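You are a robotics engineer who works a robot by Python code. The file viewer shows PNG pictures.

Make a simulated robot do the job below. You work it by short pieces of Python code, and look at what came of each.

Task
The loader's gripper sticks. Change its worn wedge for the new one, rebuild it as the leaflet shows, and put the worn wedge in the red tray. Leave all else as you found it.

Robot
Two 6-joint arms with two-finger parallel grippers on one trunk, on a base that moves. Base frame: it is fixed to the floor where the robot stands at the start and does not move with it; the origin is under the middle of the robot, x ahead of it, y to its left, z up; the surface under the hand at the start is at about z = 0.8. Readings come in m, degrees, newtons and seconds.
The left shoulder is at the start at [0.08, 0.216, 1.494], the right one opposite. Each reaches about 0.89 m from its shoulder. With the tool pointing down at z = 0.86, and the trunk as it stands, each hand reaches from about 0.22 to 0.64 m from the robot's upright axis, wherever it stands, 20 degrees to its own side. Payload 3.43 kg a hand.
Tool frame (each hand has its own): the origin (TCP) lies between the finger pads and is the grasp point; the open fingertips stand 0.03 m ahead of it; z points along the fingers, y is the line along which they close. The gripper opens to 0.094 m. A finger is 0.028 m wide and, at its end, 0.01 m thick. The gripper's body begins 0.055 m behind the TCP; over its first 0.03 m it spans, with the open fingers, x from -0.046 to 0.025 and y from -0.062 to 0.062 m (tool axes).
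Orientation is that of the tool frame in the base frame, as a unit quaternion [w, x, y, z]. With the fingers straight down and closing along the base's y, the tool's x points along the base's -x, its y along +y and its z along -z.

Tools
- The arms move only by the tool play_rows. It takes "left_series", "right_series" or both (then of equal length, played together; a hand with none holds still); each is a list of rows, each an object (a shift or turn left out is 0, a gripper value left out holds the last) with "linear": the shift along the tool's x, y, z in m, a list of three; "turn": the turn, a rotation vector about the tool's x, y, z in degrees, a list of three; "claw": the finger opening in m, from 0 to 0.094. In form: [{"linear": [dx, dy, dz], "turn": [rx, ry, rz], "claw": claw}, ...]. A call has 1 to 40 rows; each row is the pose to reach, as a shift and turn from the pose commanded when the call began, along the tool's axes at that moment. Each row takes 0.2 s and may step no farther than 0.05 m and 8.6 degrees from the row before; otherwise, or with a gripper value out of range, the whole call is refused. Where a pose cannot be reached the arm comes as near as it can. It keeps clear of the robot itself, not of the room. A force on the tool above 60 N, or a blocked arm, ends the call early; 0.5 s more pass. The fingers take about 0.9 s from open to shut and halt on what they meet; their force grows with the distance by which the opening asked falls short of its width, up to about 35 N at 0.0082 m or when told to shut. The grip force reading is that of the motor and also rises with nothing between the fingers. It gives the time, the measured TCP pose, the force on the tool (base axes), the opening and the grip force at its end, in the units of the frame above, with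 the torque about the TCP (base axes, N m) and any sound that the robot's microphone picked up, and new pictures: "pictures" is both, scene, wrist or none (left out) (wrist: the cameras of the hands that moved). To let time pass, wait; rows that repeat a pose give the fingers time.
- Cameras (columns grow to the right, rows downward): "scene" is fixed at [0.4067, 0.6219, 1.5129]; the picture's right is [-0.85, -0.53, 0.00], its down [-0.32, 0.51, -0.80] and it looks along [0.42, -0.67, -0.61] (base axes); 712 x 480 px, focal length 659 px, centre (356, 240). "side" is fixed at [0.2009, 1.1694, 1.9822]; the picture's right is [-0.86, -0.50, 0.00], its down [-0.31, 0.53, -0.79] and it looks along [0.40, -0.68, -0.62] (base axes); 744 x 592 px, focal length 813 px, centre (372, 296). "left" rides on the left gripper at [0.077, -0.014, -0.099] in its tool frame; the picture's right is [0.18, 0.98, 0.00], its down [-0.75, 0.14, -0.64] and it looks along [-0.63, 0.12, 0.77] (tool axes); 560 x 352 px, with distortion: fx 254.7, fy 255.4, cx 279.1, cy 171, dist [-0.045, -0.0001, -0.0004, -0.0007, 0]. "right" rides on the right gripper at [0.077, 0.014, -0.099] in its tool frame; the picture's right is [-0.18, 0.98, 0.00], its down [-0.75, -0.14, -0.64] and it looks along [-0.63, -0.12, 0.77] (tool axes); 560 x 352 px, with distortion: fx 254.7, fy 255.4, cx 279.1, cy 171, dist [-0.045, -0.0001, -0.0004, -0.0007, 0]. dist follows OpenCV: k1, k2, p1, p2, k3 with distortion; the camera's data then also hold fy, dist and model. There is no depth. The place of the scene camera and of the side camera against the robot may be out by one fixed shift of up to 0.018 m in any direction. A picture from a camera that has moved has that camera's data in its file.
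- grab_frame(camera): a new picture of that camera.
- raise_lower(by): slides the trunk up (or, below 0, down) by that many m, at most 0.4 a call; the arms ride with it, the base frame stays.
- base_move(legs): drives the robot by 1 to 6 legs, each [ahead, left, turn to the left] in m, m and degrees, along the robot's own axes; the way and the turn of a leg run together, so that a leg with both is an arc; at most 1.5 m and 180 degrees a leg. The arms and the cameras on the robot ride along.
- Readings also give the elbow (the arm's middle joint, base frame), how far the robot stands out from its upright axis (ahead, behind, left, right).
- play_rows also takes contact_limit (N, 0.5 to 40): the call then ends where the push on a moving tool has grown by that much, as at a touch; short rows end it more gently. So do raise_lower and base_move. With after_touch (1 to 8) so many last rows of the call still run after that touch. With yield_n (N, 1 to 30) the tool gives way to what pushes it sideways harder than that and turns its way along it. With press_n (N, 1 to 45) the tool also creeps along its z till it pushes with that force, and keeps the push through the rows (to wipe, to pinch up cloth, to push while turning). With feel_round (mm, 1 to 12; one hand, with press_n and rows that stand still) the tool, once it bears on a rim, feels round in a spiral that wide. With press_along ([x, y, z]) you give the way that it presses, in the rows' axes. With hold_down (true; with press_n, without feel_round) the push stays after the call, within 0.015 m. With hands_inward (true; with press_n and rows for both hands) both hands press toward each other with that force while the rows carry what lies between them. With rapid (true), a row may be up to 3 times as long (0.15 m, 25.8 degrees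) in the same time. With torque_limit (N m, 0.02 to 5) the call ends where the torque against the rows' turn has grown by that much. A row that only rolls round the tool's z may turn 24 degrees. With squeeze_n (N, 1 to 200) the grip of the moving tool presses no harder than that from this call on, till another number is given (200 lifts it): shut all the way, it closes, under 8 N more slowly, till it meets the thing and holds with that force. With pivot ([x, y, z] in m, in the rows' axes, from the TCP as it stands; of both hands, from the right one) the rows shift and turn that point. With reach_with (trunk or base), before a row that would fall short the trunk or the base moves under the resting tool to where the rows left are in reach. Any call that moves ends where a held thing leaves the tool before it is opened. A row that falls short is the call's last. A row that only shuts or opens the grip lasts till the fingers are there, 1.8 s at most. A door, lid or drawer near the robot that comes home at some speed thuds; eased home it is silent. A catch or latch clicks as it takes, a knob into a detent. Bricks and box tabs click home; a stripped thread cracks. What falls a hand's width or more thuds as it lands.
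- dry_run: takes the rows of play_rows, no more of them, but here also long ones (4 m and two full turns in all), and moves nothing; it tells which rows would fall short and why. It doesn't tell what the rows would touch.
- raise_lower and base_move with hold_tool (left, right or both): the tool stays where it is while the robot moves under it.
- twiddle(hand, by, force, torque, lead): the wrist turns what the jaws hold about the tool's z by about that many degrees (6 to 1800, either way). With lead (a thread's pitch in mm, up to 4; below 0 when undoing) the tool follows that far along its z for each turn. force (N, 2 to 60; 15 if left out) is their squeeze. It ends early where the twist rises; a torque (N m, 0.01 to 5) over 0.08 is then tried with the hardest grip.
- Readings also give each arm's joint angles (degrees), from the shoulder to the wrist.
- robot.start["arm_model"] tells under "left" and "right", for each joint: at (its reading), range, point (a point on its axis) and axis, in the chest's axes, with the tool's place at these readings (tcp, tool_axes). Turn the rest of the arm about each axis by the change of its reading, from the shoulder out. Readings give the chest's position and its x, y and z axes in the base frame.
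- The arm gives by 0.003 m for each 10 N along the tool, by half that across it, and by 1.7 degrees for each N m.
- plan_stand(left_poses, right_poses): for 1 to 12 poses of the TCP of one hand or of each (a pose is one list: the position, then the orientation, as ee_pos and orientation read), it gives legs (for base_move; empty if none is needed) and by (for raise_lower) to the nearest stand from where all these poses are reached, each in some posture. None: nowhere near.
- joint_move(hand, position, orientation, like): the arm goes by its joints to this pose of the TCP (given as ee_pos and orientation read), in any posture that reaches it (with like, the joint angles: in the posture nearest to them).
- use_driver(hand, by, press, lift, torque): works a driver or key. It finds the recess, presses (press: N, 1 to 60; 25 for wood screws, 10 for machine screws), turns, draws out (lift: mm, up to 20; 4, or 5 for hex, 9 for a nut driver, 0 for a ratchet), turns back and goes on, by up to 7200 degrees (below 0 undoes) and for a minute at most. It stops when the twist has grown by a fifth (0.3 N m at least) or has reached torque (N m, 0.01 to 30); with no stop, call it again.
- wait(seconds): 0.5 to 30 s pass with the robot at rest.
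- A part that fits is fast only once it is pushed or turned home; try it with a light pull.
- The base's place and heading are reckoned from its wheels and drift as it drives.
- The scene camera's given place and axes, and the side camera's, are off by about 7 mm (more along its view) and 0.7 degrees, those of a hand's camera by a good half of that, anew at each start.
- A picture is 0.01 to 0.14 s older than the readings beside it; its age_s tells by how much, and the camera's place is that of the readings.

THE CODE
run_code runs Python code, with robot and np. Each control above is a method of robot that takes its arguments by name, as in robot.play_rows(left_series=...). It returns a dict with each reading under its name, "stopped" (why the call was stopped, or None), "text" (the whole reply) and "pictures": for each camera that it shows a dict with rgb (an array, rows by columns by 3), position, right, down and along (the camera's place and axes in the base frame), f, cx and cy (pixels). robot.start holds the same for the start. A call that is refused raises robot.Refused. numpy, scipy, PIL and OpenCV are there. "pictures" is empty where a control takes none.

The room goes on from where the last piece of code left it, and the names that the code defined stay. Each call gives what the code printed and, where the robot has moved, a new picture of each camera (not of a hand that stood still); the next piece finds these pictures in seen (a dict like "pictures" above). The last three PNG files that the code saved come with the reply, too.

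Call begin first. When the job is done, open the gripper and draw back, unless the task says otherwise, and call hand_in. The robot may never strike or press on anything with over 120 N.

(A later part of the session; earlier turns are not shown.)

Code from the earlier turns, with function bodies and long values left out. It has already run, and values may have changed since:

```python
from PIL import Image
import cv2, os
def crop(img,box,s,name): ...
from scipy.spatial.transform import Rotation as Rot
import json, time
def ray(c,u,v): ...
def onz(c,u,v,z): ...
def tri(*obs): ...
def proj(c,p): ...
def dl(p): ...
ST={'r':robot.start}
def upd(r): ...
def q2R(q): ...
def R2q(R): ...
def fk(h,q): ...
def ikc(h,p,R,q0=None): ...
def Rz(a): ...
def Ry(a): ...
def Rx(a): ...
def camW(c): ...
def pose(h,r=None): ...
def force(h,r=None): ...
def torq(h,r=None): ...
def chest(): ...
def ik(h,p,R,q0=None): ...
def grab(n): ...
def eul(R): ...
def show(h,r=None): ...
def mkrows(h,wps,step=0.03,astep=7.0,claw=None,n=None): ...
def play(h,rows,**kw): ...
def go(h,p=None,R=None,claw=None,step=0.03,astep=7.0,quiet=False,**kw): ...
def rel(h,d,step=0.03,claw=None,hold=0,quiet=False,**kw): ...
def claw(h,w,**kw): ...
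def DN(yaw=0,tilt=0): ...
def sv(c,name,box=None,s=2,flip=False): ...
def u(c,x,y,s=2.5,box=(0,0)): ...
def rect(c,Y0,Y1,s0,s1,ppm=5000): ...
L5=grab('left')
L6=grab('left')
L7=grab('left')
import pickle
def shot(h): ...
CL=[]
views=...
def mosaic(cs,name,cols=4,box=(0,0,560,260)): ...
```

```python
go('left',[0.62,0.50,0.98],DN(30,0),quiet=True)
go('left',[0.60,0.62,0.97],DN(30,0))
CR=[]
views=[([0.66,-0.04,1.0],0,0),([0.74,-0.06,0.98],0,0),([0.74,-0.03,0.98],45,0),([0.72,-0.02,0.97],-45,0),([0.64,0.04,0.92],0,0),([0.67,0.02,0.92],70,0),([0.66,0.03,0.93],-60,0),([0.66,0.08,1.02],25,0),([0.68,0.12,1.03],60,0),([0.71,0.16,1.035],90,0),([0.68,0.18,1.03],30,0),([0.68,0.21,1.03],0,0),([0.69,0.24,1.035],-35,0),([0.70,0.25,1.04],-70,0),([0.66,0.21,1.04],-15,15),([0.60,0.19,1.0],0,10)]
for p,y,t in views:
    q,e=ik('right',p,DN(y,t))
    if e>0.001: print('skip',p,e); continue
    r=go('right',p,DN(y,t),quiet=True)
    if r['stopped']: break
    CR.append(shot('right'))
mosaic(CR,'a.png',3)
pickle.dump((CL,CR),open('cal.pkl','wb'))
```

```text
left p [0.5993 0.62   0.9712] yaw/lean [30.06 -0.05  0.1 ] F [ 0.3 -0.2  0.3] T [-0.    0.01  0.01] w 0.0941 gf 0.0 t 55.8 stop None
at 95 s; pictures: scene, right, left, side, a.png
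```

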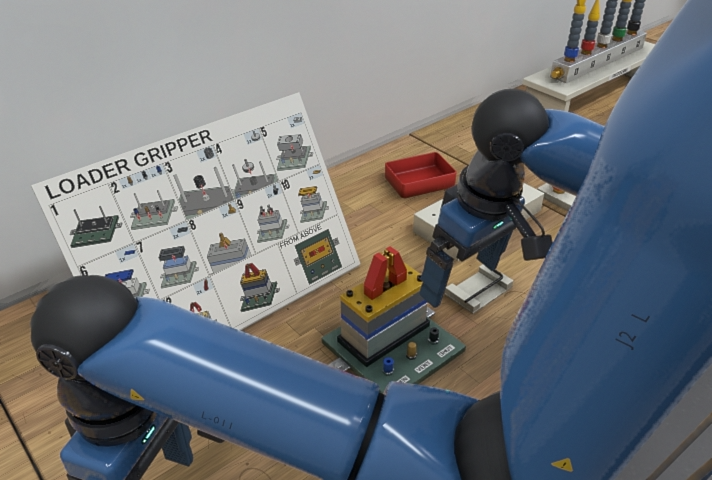

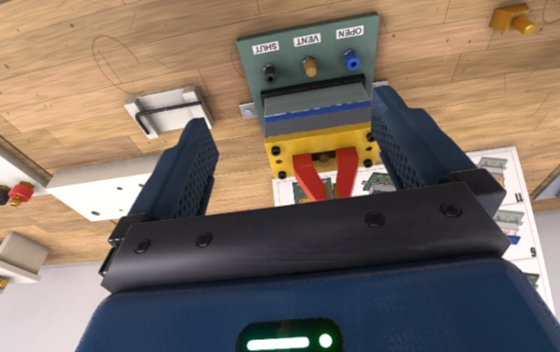

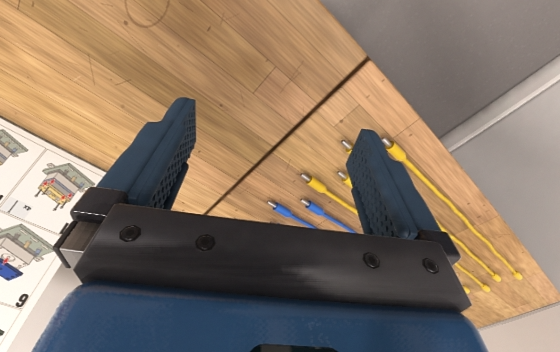

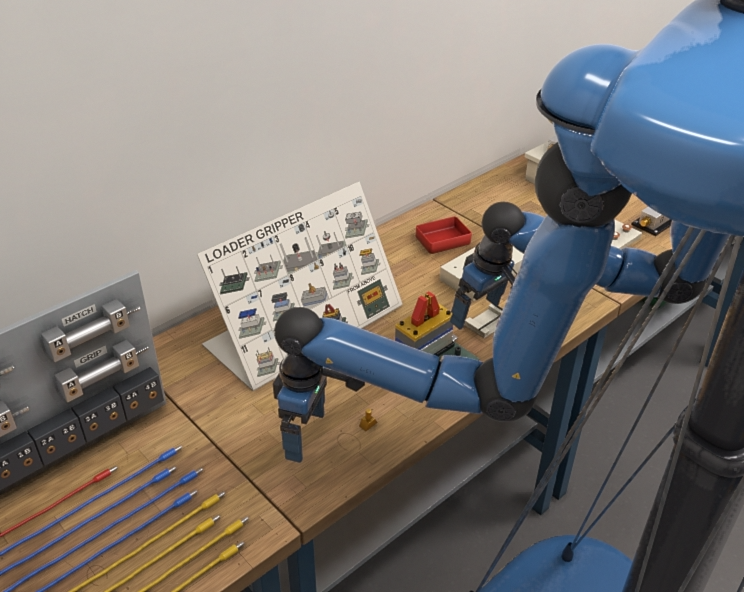

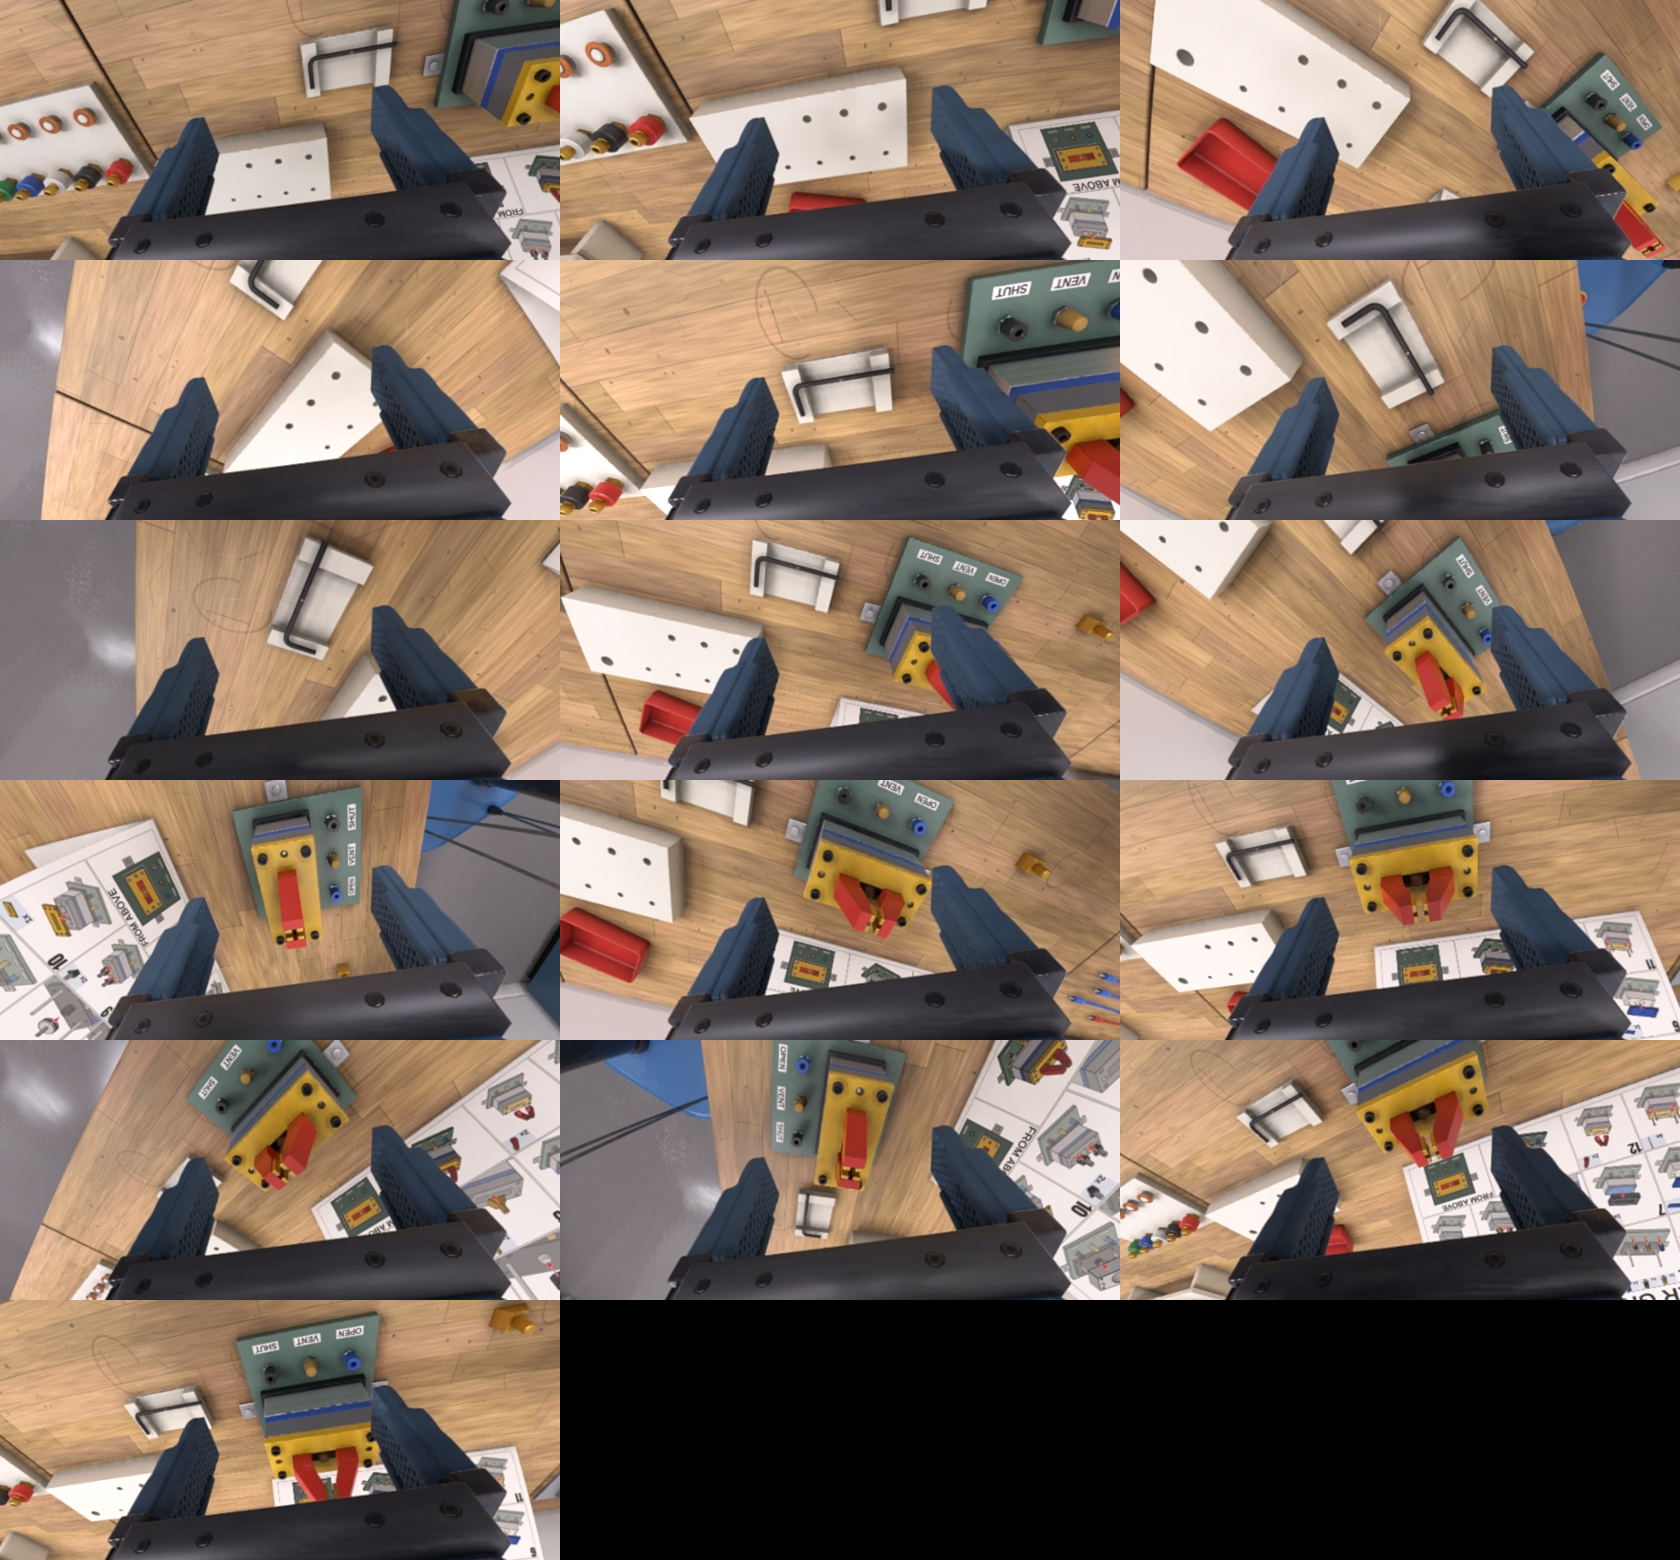

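```python
def handmask(h):
    m=np.full((352,560),255,np.uint8)
    if h=='left':
        poly=[(48,245),(68,205),(82,180),(105,165),(138,118),(160,112),(172,92),(201,92),(202,160),(183,205),(357,225),(341,165),(356,123),(380,124),(392,150),(406,155),(438,222),(460,228),(478,305),(500,352),(20,352),(60,280)]
    else:
        poly=[(92,272),(104,235),(118,208),(135,200),(160,145),(178,136),(188,112),(210,112),(224,150),(214,208),(388,183),(366,135),(367,82),(395,81),(412,101),(428,102),(480,160),(495,165),(512,195),(516,250),(560,330),(560,352),(65,352)]
    cv2.fillPoly(m,[np.array(poly,np.int32)],0);return m
HM={h:handmask(h) for h in ('left','right')}
def planeimg(c,O,U,V,nu,nv):
    a,b=np.meshgrid(np.arange(nu),np.arange(nv))
    Pp=(np.array(O)+a[...,None]*np.array(U)+b[...,None]*np.array(V)).reshape(-1,3)
    uv=proj(c,Pp).reshape(nv,nu,2).astype(np.float32)
    dd=Pp-c['position'];zz=dd@c['along'];ok=((zz>0.02)&(zz>0.55*np.linalg.norm(dd,axis=1))).reshape(nv,nu)
    uv[~ok]=-100
    im=cv2.remap(c['rgb'],uv[...,0],uv[...,1],cv2.INTER_CUBIC)
    m=cv2.remap(HM[c['h']] if 'h' in c else np.full(c['rgb'].shape[:2],255,np.uint8),uv[...,0],uv[...,1],cv2.INTER_NEAREST)
    return im,m,uv
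ALL=CL+CR
planes=[((0.52,-0.25,0.8),(0,0.0007,0),(0.0007,0,0),1200,520),((0.866,0.12,0.805),(0,0.0007,0),(0.0007*.492,0,0.0007*.87),630,330),((0.66,0.14,0.901),(0,0.0005,0),(0.0005,0,0),300,220),((0.60,0.12,0.808),(0,0.0006,0),(0.0006,0,0),320,200),((0.72,-0.2,0.835),(0,0.0006,0),(0.0006,0,0),450,280)]
sift=cv2.SIFT_create(contrastThreshold=0.008)
t0=time.time();FE=[]
for c in ALL:
    fl=[]
    for pl in planes:
        im,m,uv=planeimg(c,*pl);m=cv2.erode(m,np.ones((15,15),np.uint8))
        k,d=sift.detectAndCompute(cv2.cvtColor(im,cv2.COLOR_RGB2GRAY),m)
        if not k: fl.append(None);continue
        kk=np.array([x.pt for x in k],np.float32);sz=np.array([x.size for x in k])
        sel=sz<14;kk=kk[sel];d=d[sel]
        if len(kk)<3: fl.append(None);continue
        px=cv2.remap(uv,kk[None,:,0]-0.25,kk[None,:,1]-0.25,cv2.INTER_LINEAR)[0] if len(kk)<32000 else None
        fl.append((kk,d,px))
    FE.append(fl)
print(time.time()-t0,[[0 if f is None else len(f[0]) for f in fl] for fl in FE][:8])
```

```text
31.928799867630005 [[2611, 372, 328, 275, 7], [4121, 400, 265, 650, 124], [2615, 1139, 420, 562, 12], [2039, 1026, 619, 460, 137], [4466, 1379, 706, 637, 118], [3327, 436, 672, 483, 413], [2797, 267, 617, 529, 353], [2084, 588, 622, 379, 0]]
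at 95 s; pictures: none, as the robot has not moved
```

```python
t0=time.time()
bf=cv2.BFMatcher()
def matchf(fa,fb,rad=25):
    if fa is None or fb is None: return None
    ka,da,pa=fa;kb,db,pb=fb
    from scipy.spatial import cKDTree
    T=cKDTree(kb);nb=T.query_ball_point(ka,rad);out=[]
    for i,l in enumerate(nb):
        if len(l)<2: continue
        dd=np.linalg.norm(db[l]-da[i],axis=1);o=np.argsort(dd)
        if dd[o[0]]<0.72*dd[o[1]] and dd[o[0]]<260: out.append((i,l[o[0]]))
    if len(out)<10: return None
    out=np.array(out)
    H,inl=cv2.findHomography(ka[out[:,0]],kb[out[:,1]],cv2.RANSAC,1.5)
    if H is None or inl.sum()<10: return None
    out=out[inl[:,0]>0]
    return pa[out[:,0]],pb[out[:,1]]
PM=[]
for i in range(len(ALL)):
    for j in range(i+1,len(ALL)):
        for k in range(len(planes)):
            m=matchf(FE[i][k],FE[j][k])
            if m is not None: PM.append((i,j,k,m[0],m[1]))
print(time.time()-t0,len(PM),sum(len(m[3]) for m in PM))
cnt=np.zeros((len(ALL),5),int)
for i,j,k,a,b in PM: cnt[i,k]+=len(a);cnt[j,k]+=len(a)
print(cnt.T)
```

```text
29.16080141067505 697 33869
[[1797 3264 1251  962 3015 2646 1429 1000 2245 2495 2844 1105 1271 1141 1201  818 1244  987 1647  937 1547 1795 1043  733 1521 2356 1446  763 1804
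  2439]
 [ 307  249 1052 1042  962  449  234  680  892  249  226   63  310  190  232  445    0    0   37    0    0    0   10  952  216  308  639  657  964
    21]
 [   0    0    0   16   22   40   11   10   43   10    0    0    0    0    0    0    0    0    0    0    0    0    0   10   11   39    0   16   34
     0]
 [  25  471  342  416  392  167  337  391   14  545  145  115    0    0    0    0  186    0  322    0    0  410  250  356  260  113  299  308   54
   484]
 [   0    0    0   10    0   89   67    0  111    0    0    0    0    0    0  110   56  170    0   10   40   37  129    0  103   10    0    0    0
     0]]
at 95 s; pictures: none, as the robot has not moved
```

```python
from scipy.sparse import lil_matrix
def nrm(c,px):
    K=np.array([[c['f'],0,c['cx']],[0,c['fy'],c['cy']],[0,0,1.]])
    xy=cv2.undistortPoints(np.array(px,float).reshape(-1,1,2),K,np.array(c['dist'],float))[:,0]
    d=np.c_[xy,np.ones(len(xy))];return d/np.linalg.norm(d,axis=1)[:,None]
def cR(c):
    M=np.stack([c['right'],c['down'],c['along']],1);U_,_,V_=np.linalg.svd(M);return U_@V_
rng=np.random.default_rng(0);I=[];J=[];KK=[];DA=[];DB=[]
for i,j,k,a,b in PM:
    s=rng.permutation(len(a))[:16]
    I+=[i]*len(s);J+=[j]*len(s);KK+=[k]*len(s);DA.append(nrm(ALL[i],a[s]));DB.append(nrm(ALL[j],b[s]))
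I,J,KK=map(np.array,(I,J,KK));DA=np.vstack(DA);DB=np.vstack(DB)
N=len(ALL);C0=np.array([c['position'] for c in ALL]);RC0=np.array([cR(c) for c in ALL]);HH=np.array([c['h']=='right' for c in ALL]).astype(int)
def unpack(x):
    he=x[:12].reshape(2,6);v=x[18:].reshape(N,6)
    Rn=RC0@Rot.from_rotvec(he[HH,3:]).as_matrix();Cn=C0+np.einsum('nij,nj->ni',RC0,he[HH,:3])
    return Cn+v[:,:3],Rot.from_rotvec(v[:,3:]).as_matrix()@Rn,he,v
def res(x):
    C,Rr,he,v=unpack(x)
    da=np.einsum('nij,nj->ni',Rr[I],DA);db=np.einsum('nij,nj->ni',Rr[J],DB)
    out=np.zeros((len(I),3))
    for k,O,n0,pp in ((0,np.array([0.7,0.2,0.8]),np.array([0,0,1.]),x[12:15]),(1,np.array([0.866,0.3,0.805]),np.array([-.87,0,.492]),x[15:18])):
        s=KK==k;n=Rot.from_rotvec([pp[1],pp[2],0]).apply(n0);O=O+n0*pp[0]
        ta=((O-C[I[s]])@n)/(da[s]@n);tb=((O-C[J[s]])@n)/(db[s]@n)
        e=C[I[s]]+da[s]*ta[:,None]-C[J[s]]-db[s]*tb[:,None]
        out[s]=e/((ta+tb)/2)[:,None]*255/0.6*np.sqrt(np.abs(da[s]@n)*np.abs(db[s]@n))[:,None]
    s=KK>1;nn=np.cross(da[s],db[s]);nn/=np.linalg.norm(nn,axis=1)[:,None]
    out[s,0]=np.sum((C[I[s]]-C[J[s]])*nn,1)/0.3*255/0.6
    e=np.linalg.norm(out,axis=1);out*=(np.sqrt(np.log1p(e*e)+1e-12)/(e+1e-9))[:,None]
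    return np.r_[out.ravel(),(v[:,:3]/0.0006).ravel(),(v[:,3:]/np.radians(0.12)).ravel(),(he[:,:3]/0.004).ravel(),(he[:,3:]/np.radians(0.6)).ravel()]
def GN(res,x,it=8):
    for _ in range(it):
        r0=res(x);Jm=np.empty((len(r0),len(x)))
        for i in range(len(x)):
            y=x.copy();y[i]+=1e-7;Jm[:,i]=(res(y)-r0)/1e-7
        H=Jm.T@Jm;dx=-np.linalg.solve(H+1e-6*np.eye(len(x)),Jm.T@r0)
        for a in (1,0.5,0.25,0.1):
            if (res(x+a*dx)**2).sum()<(r0**2).sum(): x=x+a*dx;break
        print(round((r0**2).sum()),end=' ')
    return x,np.linalg.inv(H)
t0=time.time()
x,cov=GN(res,np.zeros(18+6*N),12);print(time.time()-t0)
C,Rr,he,v=unpack(x)
print('he mm',he[:,:3]*1e3,'deg',np.degrees(he[:,3:]));print('sd',np.sqrt(np.diag(cov))[:18]*1e3);print('planes',x[12:18])
print(np.c_[v[:,:3]*1e3,np.degrees(v[:,3:])].round(2))
```

```text
35221 34784 12222 6776 5304 5278 5277 5277 5277 5277 5277 5277 14.97634220123291
he mm [[ 1.1601 -0.8909 -2.1343]
 [-6.0823  4.4556 -1.1427]] deg [[-0.0373  0.0786 -0.2643]
 [-0.4415  0.1988  0.0236]]
sd [0.2671 0.9119 1.0416 0.7548 0.926  0.9677 0.2622 0.8997 1.0493 0.7434 0.9168 0.9575 1.3429 0.6969 0.7292 0.7568 2.3574 1.3911]
planes [ 0.0003 -0.0014 -0.0002  0.0018 -0.0126  0.0078]
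[[ 0.4  -0.14  0.17  0.04 -0.11 -0.01]
 [ 0.1   0.66  0.63  0.08  0.04 -0.08]
 [-0.12  0.12 -0.41 -0.02 -0.03 -0.05]
 [ 0.29  0.7  -0.19  0.09  0.06 -0.03]
 [ 0.97 -0.27 -0.19 -0.07 -0.07 -0.02]
 [-0.28  0.21 -0.09  0.    0.03 -0.01]
 [-0.12  0.37 -0.76  0.04 -0.02  0.06]
 [-0.02  0.    0.44  0.02 -0.02  0.07]
 [-0.21 -0.36 -0.51 -0.08  0.01  0.03]
 [ 0.28  0.17 -0.66  0.02 -0.02  0.02]
 [ 0.16 -0.04  0.8  -0.04 -0.02  0.11]
 [-0.   -0.16  0.37  0.03  0.05 -0.02]
 [-0.95  0.19  0.14 -0.01  0.06 -0.02]
 [ 0.56 -0.05  0.28 -0.04  0.06 -0.05]
 [-0.54  0.98  0.26  0.07  0.01  0.04]
 [ 0.77  0.03  0.2   0.04 -0.11 -0.03]
 [-0.08  1.15 -1.33 -0.05 -0.04  0.03]
 [ 0.01  0.22 -0.53  0.12  0.03  0.  ]
 [-0.84 -1.12  0.24 -0.04  0.02 -0.02]
 [-0.39 -0.39  0.84 -0.08  0.   -0.13]
 [ 0.3  -0.58 -0.51 -0.02 -0.01 -0.04]
 [ 0.52 -0.42  1.16  0.01 -0.17  0.05]
 [-0.06 -0.68 -0.54 -0.01  0.11 -0.02]
 [ 0.18  0.29 -0.16 -0.08  0.02 -0.06]
 [-0.31  0.45  0.21  0.    0.01  0.04]
 [-0.36 -0.26  0.62 -0.09 -0.01 -0.01]
 [-0.05 -0.33 -0.07 -0.05 -0.09  0.02]
 [ 0.32 -0.42  0.04  0.02 -0.08  0.06]
 [-0.27 -0.83 -0.5  -0.09  0.05 -0.02]
 [-0.19  0.53  0.09 -0.   -0.01  0.05]]
at 95 s; pictures: none, as the robot has not moved
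```

```python
HE={};NOM={}
for hi,h in enumerate(('left','right')):
    idx=[i for i in range(N) if HH[i]==hi]
    t=np.array([ALL[i]['tR'].T@(C[i]-ALL[i]['tp']) for i in idx]);Rs=Rot.from_matrix([ALL[i]['tR'].T@Rr[i] for i in idx])
    tn=np.array([ALL[i]['tR'].T@(C0[i]-ALL[i]['tp']) for i in idx]);Rn=Rot.from_matrix([ALL[i]['tR'].T@RC0[i] for i in idx]).mean().as_matrix()
    print(h,t.mean(0),t.std(0),np.degrees((Rs.mean().inv()*Rs).as_rotvec().std(0)),'nom',tn.mean(0),tn.std(0),Rn.T)
    # fk noise
    e=[]
    for i in idx:
        cc,Rc=chest();p,R,_=fk(h,ALL[i]['q']);e.append((Rc@R).T@(C[i]-(cc+Rc@p)))
    print(' fk',np.mean(e,0),np.std(e,0))
    sg=-1 if h=='left' else 1
    NOM[h]=(np.array([0.077,0.0142*sg,-0.0993]),Rn)
    HE[h]=(NOM[h][0]+Rn@he[hi,:3],Rn@Rot.from_rotvec(he[hi,3:]).as_matrix());print(' HE',HE[h][0])
def setcam(c,p,R):
    c=dict(c);c['position']=np.array(p);c['right'],c['down'],c['along']=R.T;return c
TC={h:setcam((CL if h=='left' else CR)[0],*HE[h]) for h in HE}
for i,c in enumerate(ALL): ALL[i]=setcam(c,C[i],Rr[i])
CLb=ALL[:len(CL)];CRb=ALL[len(CL):]
for a,b in (((130,233),(142,246)),((205,242),(204,240)),((371,260),(374,219)),((430,265),(451,210))):
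    print(tri((TC['left'],*a),(TC['right'],*b)))
def draw(c,segs,name,box=None,s=3,pts=(),col=(0,255,0)):
    box=box or (0,0,c['rgb'].shape[1],c['rgb'].shape[0])
    im=np.array(Image.fromarray(c['rgb']).crop(box).resize((int((box[2]-box[0])*s),int((box[3]-box[1])*s)),Image.BICUBIC))
    def T(p):
        q=np.atleast_2d(proj(c,p));return (q-np.array(box[:2])+0.5)*s-0.5
    for sg in segs:
        sg=np.array(sg,float);pp=np.vstack([np.linspace(sg[i],sg[i+1],6) for i in range(len(sg)-1)])
        cv2.polylines(im,[np.round(T(pp)*16).astype(np.int32)],False,col,1,cv2.LINE_AA,4)
    for p in pts:
        q=T(p)[0];cv2.drawMarker(im,(int(round(q[0])),int(round(q[1]))),(255,0,255),cv2.MARKER_CROSS,10,1)
    if name: Image.fromarray(im).save(name)
    return im
def fing(w): return [[(0.014,s*w/2,-0.04),(0.014,s*w/2,0.03),(-0.014,s*w/2,0.03),(-0.014,s*w/2,-0.04)] for s in (-1,1)]
draw(TC['left'],fing(0.094),'a.png',(100,60,460,240),4,pts=[(0,0,0)]);draw(TC['right'],fing(0.094),'b.png',(100,60,460,240),4,pts=[(0,0,0)])
```

```text
left [ 0.0795 -0.0135 -0.1008] [0.0007 0.0005 0.0006] [0.0617 0.0603 0.0678] nom [ 0.0773 -0.0142 -0.0997] [0.0007 0.0006 0.0009] [[ 0.1843  0.9829 -0.0003]
 [-0.7539  0.1411 -0.6416]
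 [-0.6306  0.1185  0.767 ]]
 fk [ 0.0794 -0.0136 -0.0997] [0.0003 0.0004 0.0001]
 HE [ 0.0792 -0.0134 -0.1004]
right [ 0.0753  0.0079 -0.1031] [0.0006 0.0008 0.0004] [0.0682 0.0815 0.0939] nom [ 0.0768  0.0144 -0.0994] [0.0008 0.0012 0.0006] [[-0.1841  0.9829 -0.0002]
 [-0.7539 -0.1413 -0.6417]
 [-0.6307 -0.118   0.767 ]]
 fk [ 0.0751  0.0081 -0.1022] [0.0004 0.0006 0.0003]
 HE [ 0.0755  0.0077 -0.103 ]
(array([ 0.0249, -0.0385, -0.065 ]), [0.0001, 0.0001])
(array([ 0.0244, -0.0212, -0.0648]), [0.0002, 0.0002])
(array([ 0.025 ,  0.0213, -0.065 ]), [0.0, 0.0])
(array([ 0.0243,  0.0394, -0.0645]), [0.0002, 0.0002])
at 95 s; pictures: a.png, b.png
```

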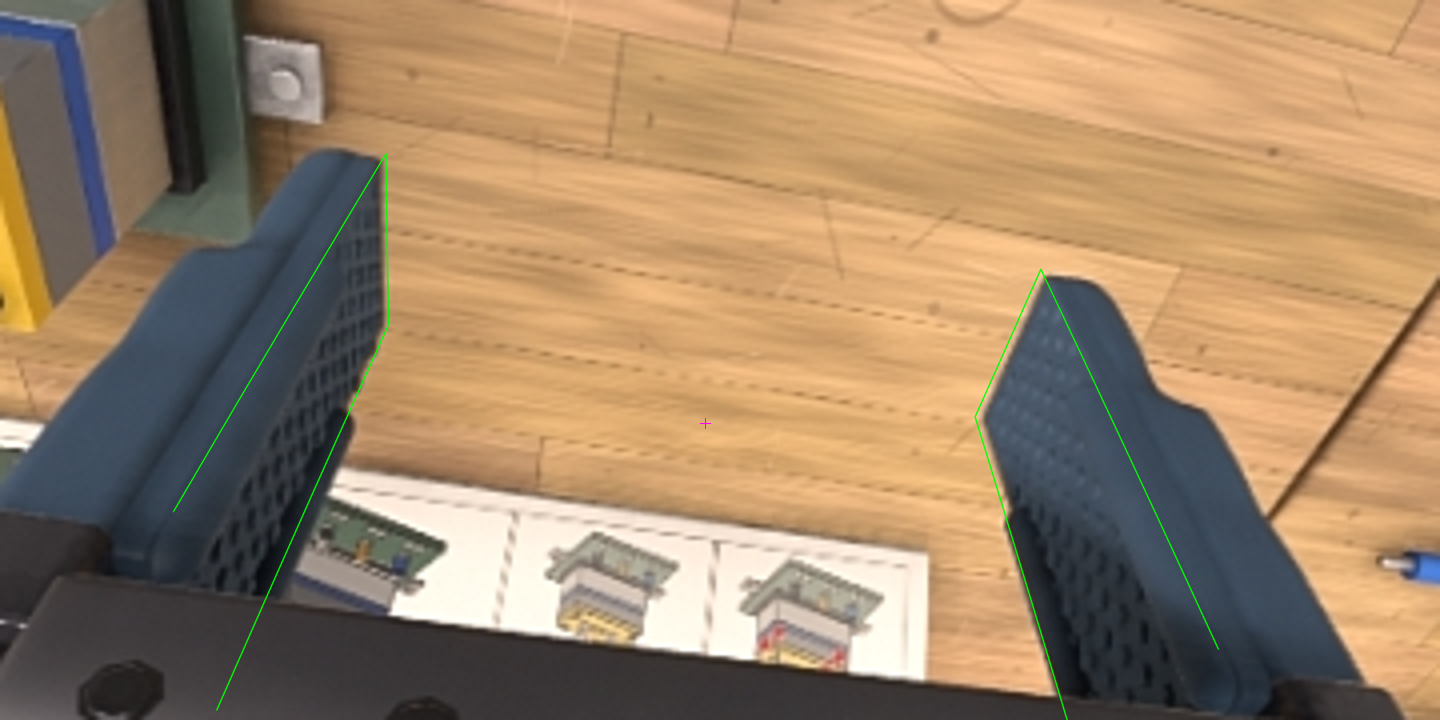

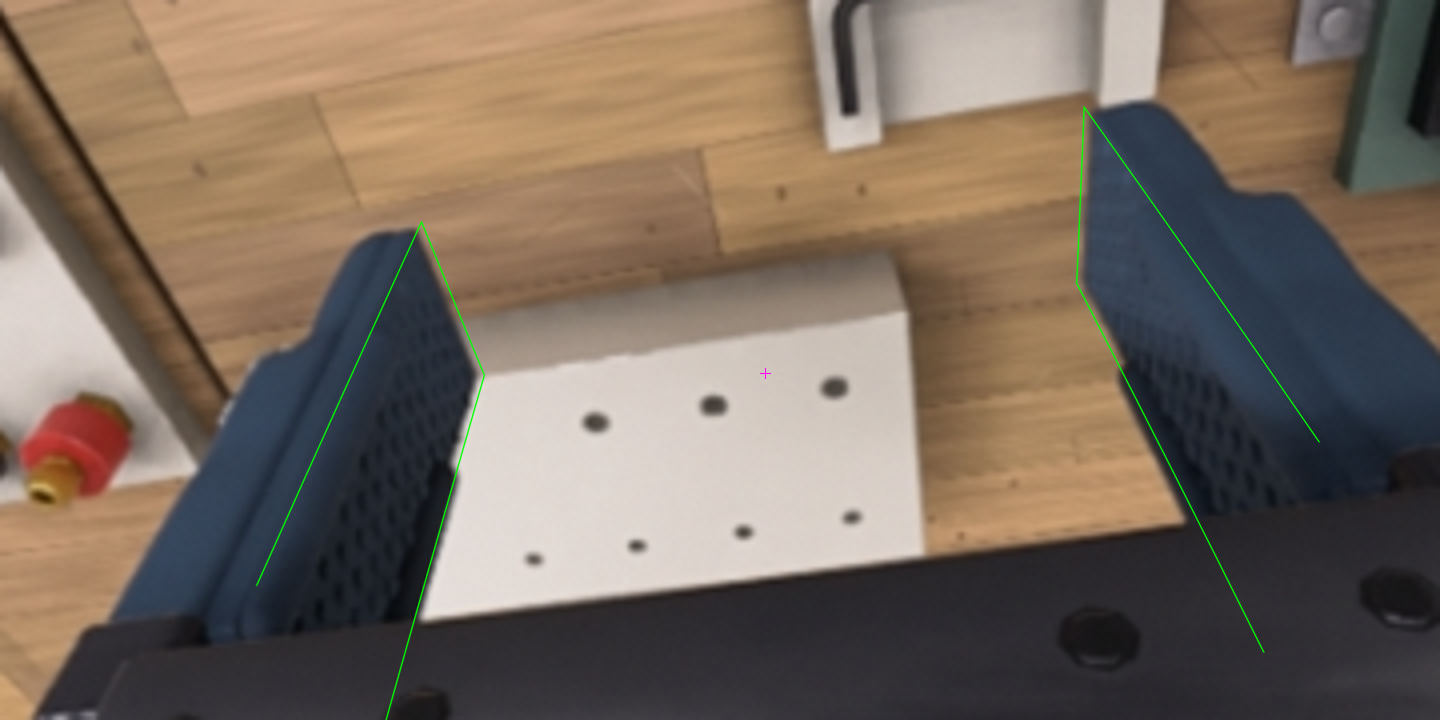

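```python
from PIL import ImageDraw
def ortho(cs,z,X0,X1,Y0,Y1,res_=0.0001,name=None,grid=0.01,mode='median'):
    # picture: up = +X, left = +Y
    nu=int(round((Y1-Y0)/res_));nv=int(round((X1-X0)/res_));st=[]
    for c in cs:
        im,m,_=planeimg(c,(X1,Y1,z),(0,-res_,0),(-res_,0,0),nu,nv);im=im.astype(np.float32);im[m==0]=np.nan;st.append(im)
    import warnings
    with warnings.catch_warnings():
        warnings.simplefilter('ignore');o=np.nanmedian(st,0) if mode=='median' else np.nanmean(st,0)
    o=np.nan_to_num(o).astype(np.uint8);im=Image.fromarray(o)
    if grid:
        d=ImageDraw.Draw(im)
        for X in np.arange(np.ceil(X0/grid)*grid,X1,grid):
            d.text((2,(X1-X)/res_-5),'%.3f'%X,fill=(0,255,255))
            for Y in np.arange(np.ceil(Y0/grid)*grid,Y1,grid):
                a,b=(Y1-Y)/res_,(X1-X)/res_;d.line((a-2,b,a+2,b),fill=(0,255,255));d.line((a,b-2,a,b+2),fill=(0,255,255))
        for Y in np.arange(np.ceil(Y0/grid)*grid,Y1,grid): d.text(((Y1-Y)/res_-12,2),'%.3f'%Y,fill=(0,255,255))
    if name: im.save(name)
    return o
GV=[CLb[i] for i in (2,3,4,5,6,7,8)]+[CRb[i] for i in (8,9,10,11,12,13,14)]
def blob(c,p,rad=7,dark=True):
    u0,v0=proj(c,p);g=cv2.cvtColor(c['rgb'],cv2.COLOR_RGB2GRAY).astype(float)
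    if not(rad+1<u0<558-rad and rad+1<v0<350-rad) or HM[c['h']][int(v0),int(u0)]==0: return None
    for _ in range(3):
        ys,xs=np.mgrid[int(v0)-rad:int(v0)+rad+2,int(u0)-rad:int(u0)+rad+2]
        if ys.min()<0 or xs.min()<0 or xs.max()>559 or ys.max()>351: return None
        pa=g[ys,xs];m=(xs-u0)**2+(ys-v0)**2<rad*rad
        if not dark: pa=-pa
        w=np.clip(np.percentile(pa[m],70)-pa,0,None)*m;w=np.clip(w-0.25*w.max(),0,None)
        u0,v0=(w*xs).sum()/w.sum(),(w*ys).sum()/w.sum()
    return (c,u0,v0)
def findblob(cs,p,**k):
    for it in range(2):
        ob=[b for b in (blob(c,p,**k) for c in cs) if b]
        p,e=tri(*ob)
        while max(e)>0.0008 and len(ob)>3: ob.pop(int(np.argmax(e)));p,e=tri(*ob)
    return p,len(ob),max(e)
for p in ((0.6937,0.2627,0.906),(0.7343,0.2622,0.906),(0.6937,0.166,0.906),(0.7343,0.166,0.906)): print(findblob(GV,p,rad=9))
ortho(GV,0.901,0.67,0.76,0.14,0.29,name='a.png')
ortho(CRb[:4]+[CRb[5],CRb[7]],0.835,0.72,0.88,-0.2,0.05,0.0002,name='b.png')
ortho([CRb[i] for i in (0,2,4,5,6,7)],0.817,0.63,0.72,-0.02,0.11,0.0001,name='c.png')
```

```text
(array([0.6918, 0.263 , 0.9065]), 14, 0.0003)
(array([0.7314, 0.2629, 0.9072]), 10, 0.0008)
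(array([0.6914, 0.1672, 0.9063]), 12, 0.0003)
(array([0.7313, 0.167 , 0.9064]), 10, 0.0004)
at 95 s; pictures: a.png, b.png, c.png
```

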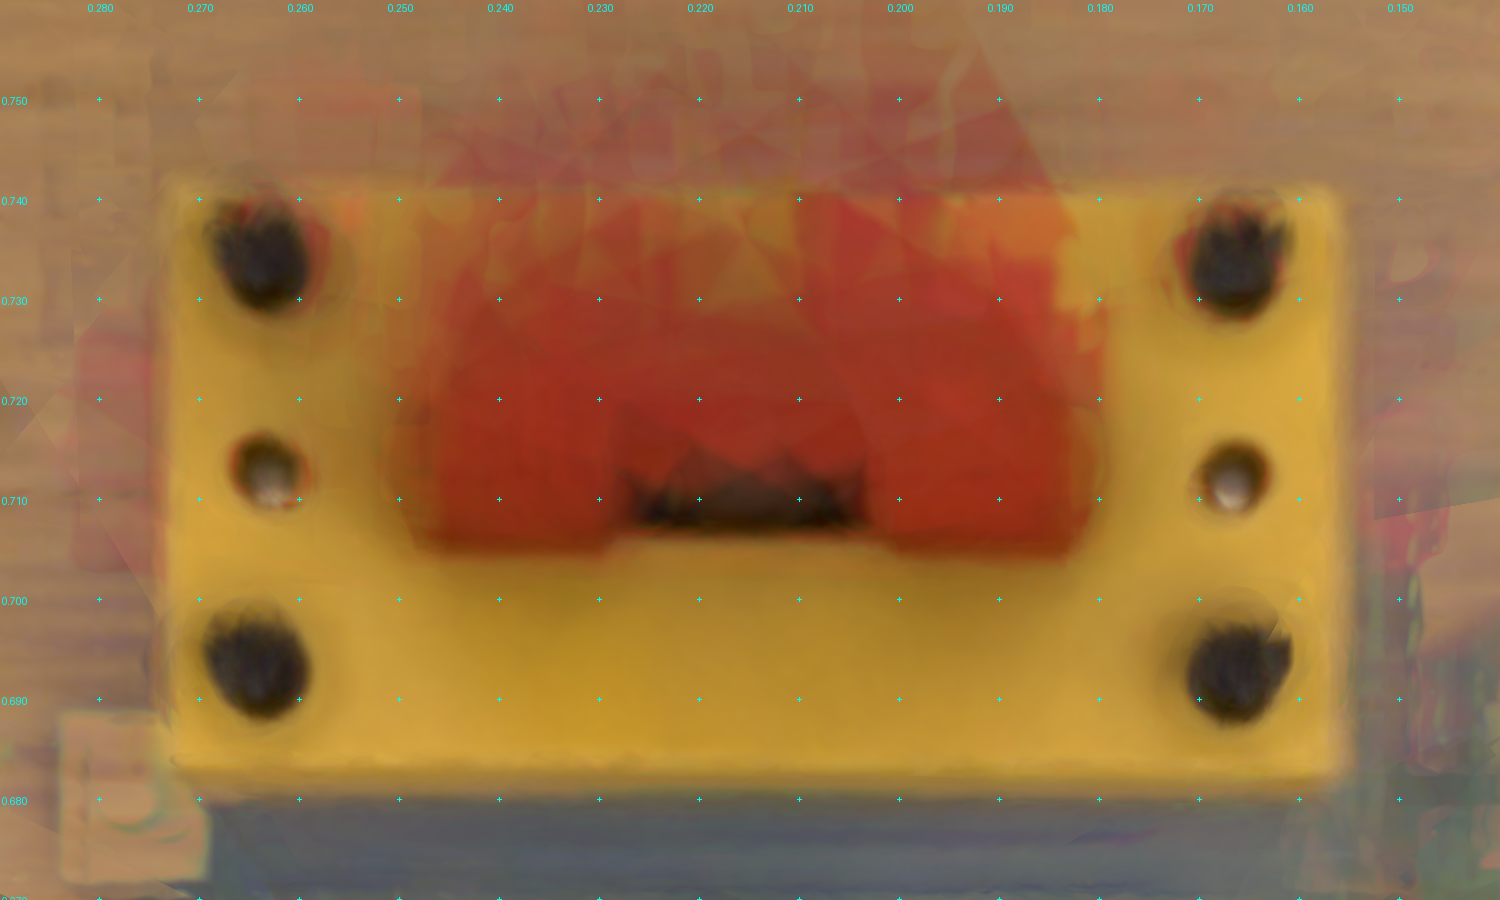

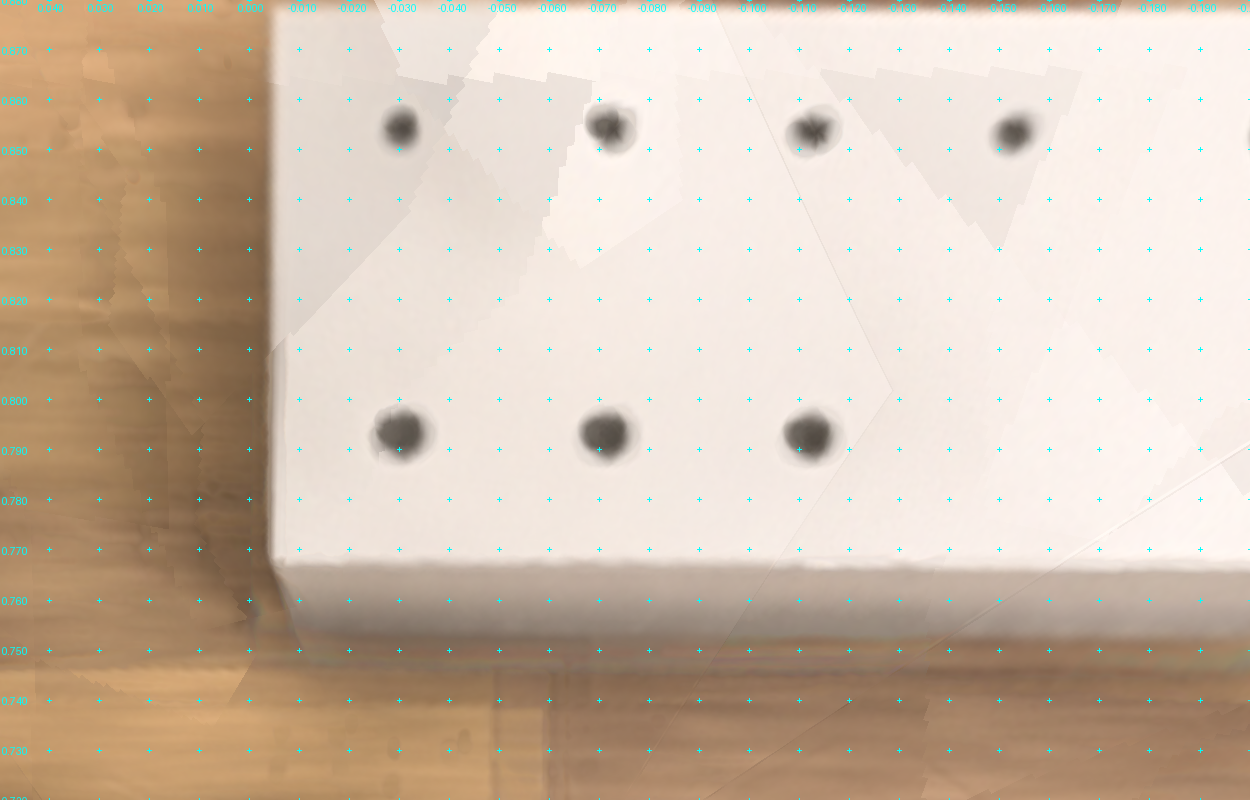

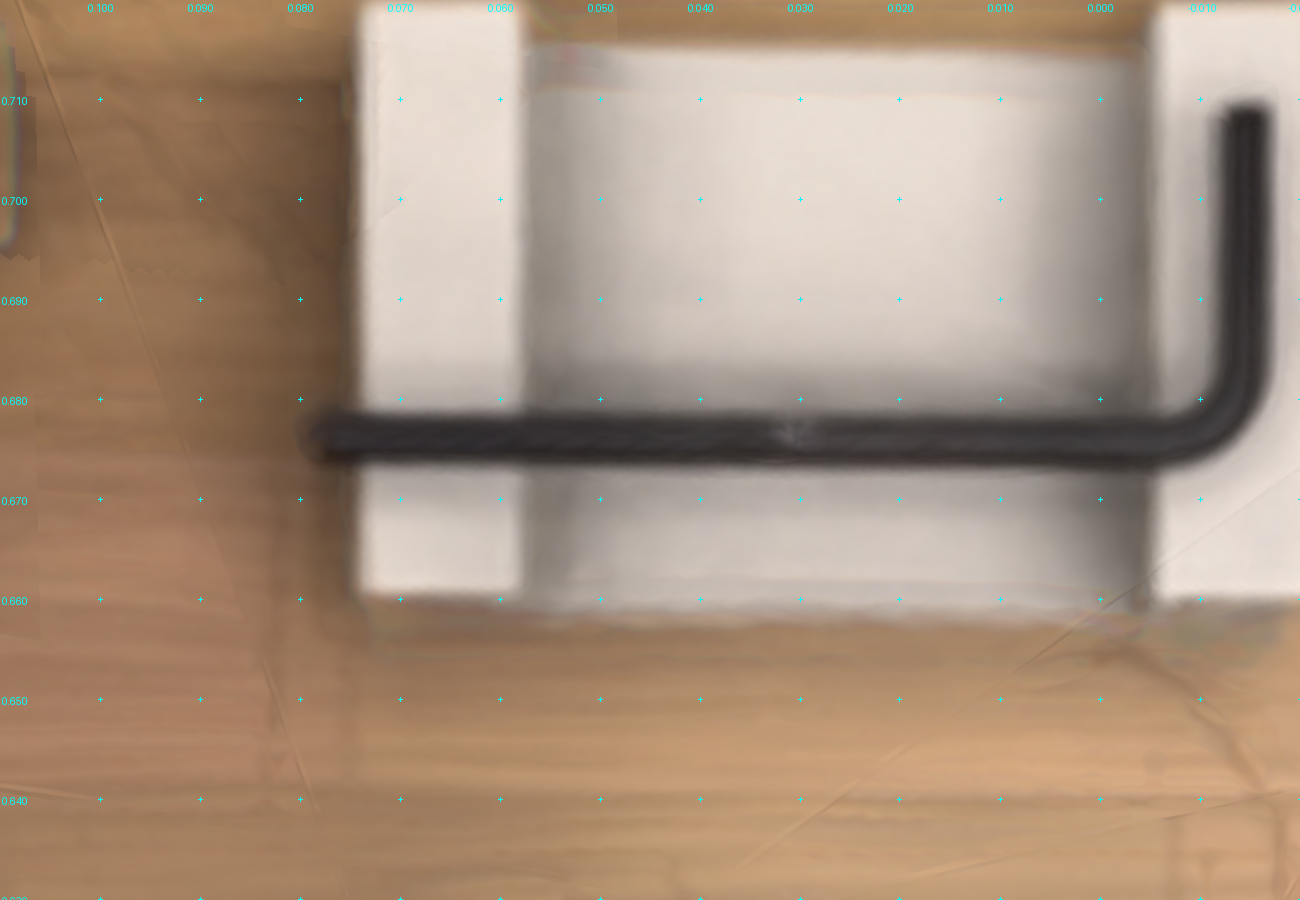

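```python
BV=CRb[:4]+[CRb[5],CRb[7],CRb[10],CRb[11],CLb[5],CLb[8],CLb[9]]
HOLES=[]
for p in [(0.792,-0.030,0.84),(0.792,-0.07,0.84),(0.792,-0.11,0.84),(0.852,-0.030,0.84),(0.852,-0.07,0.84),(0.852,-0.11,0.84),(0.852,-0.15,0.84)]:
    o=findblob(BV,np.array(p),rad=7);print(o);HOLES.append(o[0])
def sharp(cs,zs,X0,X1,Y0,Y1,res_=0.0003):
    out=[]
    for z in zs:
        st=[]
        for c in cs:
            im,m,_=planeimg(c,(X1,Y1,z),(0,-res_,0),(-res_,0,0),int((Y1-Y0)/res_),int((X1-X0)/res_))
            if (m>0).mean()<0.98: continue
            g=im.astype(float).mean(2);st.append((g-g.mean())/g.std())
        out.append((round(z,4),len(st),round(float(np.mean(np.var(st,0))),3)))
    return out
KV=[CRb[i] for i in (0,2,4,5,6,7,11,15)]+[CLb[i] for i in (1,4,5,9)]
print(sharp(KV,np.arange(0.81,0.826,0.001),0.668,0.712,-0.021,-0.008))
print(sharp(KV,np.arange(0.81,0.826,0.001),0.688,0.712,0.052,0.08))
print('dowel',sharp(GV,np.arange(0.9,0.908,0.001),0.705,0.718,0.16,0.174))
def tiles(cs,p,half,name,segs=(),s=6,cols=4,pts=()):
    ims=[]
    for c in cs:
        u0,v0=np.round(proj(c,p)).astype(int);ims.append(draw(c,segs,None,(u0-half,v0-half,u0+half,v0+half),s,pts))
    while len(ims)%cols: ims.append(ims[0]*0)
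    Image.fromarray(np.vstack([np.hstack(ims[i:i+cols]) for i in range(0,len(ims),cols)])).save(name)
tiles([CLb[i] for i in (2,3,4,5,6,7,8,9)]+[CRb[i] for i in (9,11,13,14)],(0.7115,0.215,0.935),55,'a.png',s=4)
```

```text
(array([ 0.7899, -0.0303,  0.8403]), 10, 0.0002)
(array([ 0.7897, -0.0703,  0.8401]), 10, 0.0003)
(array([ 0.7895, -0.1103,  0.84  ]), 9, 0.0005)
(array([ 0.8499, -0.0307,  0.8402]), 8, 0.0003)
(array([ 0.8497, -0.0705,  0.8402]), 8, 0.0004)
(array([ 0.8493, -0.1106,  0.8404]), 9, 0.0004)
(array([ 0.8487, -0.1503,  0.8407]), 5, 0.0003)
[(np.float64(0.81), 11, 0.573), (np.float64(0.811), 11, 0.531), (np.float64(0.812), 11, 0.479), (np.float64(0.813), 11, 0.419), (np.float64(0.814), 11, 0.353), (np.float64(0.815), 11, 0.281), (np.float64(0.816), 11, 0.203), (np.float64(0.817), 11, 0.127), (np.float64(0.818), 11, 0.07), (np.float64(0.819), 11, 0.055), (np.float64(0.82), 11, 0.089), (np.float64(0.821), 11, 0.166), (np.float64(0.822), 11, 0.259), (np.float64(0.823), 11, 0.35), (np.float64(0.824), 11, 0.433), (np.float64(0.825), 11, 0.501)]
[(np.float64(0.81), 9, 0.336), (np.float64(0.811), 9, 0.28), (np.float64(0.812), 9, 0.224), (np.float64(0.813), 9, 0.17), (np.float64(0.814), 9, 0.116), (np.float64(0.815), 9, 0.07), (np.float64(0.816), 9, 0.049), (np.float64(0.817), 9, 0.066), (np.float64(0.818), 9, 0.111), (np.float64(0.819), 9, 0.172), (np.float64(0.82), 9, 0.239), (np.float64(0.821), 9, 0.313), (np.float64(0.822), 9, 0.41), (np.float64(0.823), 9, 0.538), (np.float64(0.824), 9, 0.599), (np.float64(0.825), 9, 0.639)]
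dowel [(np.float64(0.9), 14, 0.583), (np.float64(0.901), 14, 0.516), (np.float64(0.902), 14, 0.454), (np.float64(0.903), 14, 0.419), (np.float64(0.904), 14, 0.421), (np.float64(0.905), 14, 0.455), (np.float64(0.906), 14, 0.504), (np.float64(0.907), 14, 0.553), (np.float64(0.908), 14, 0.607)]
at 95 s; pictures: a.png
```

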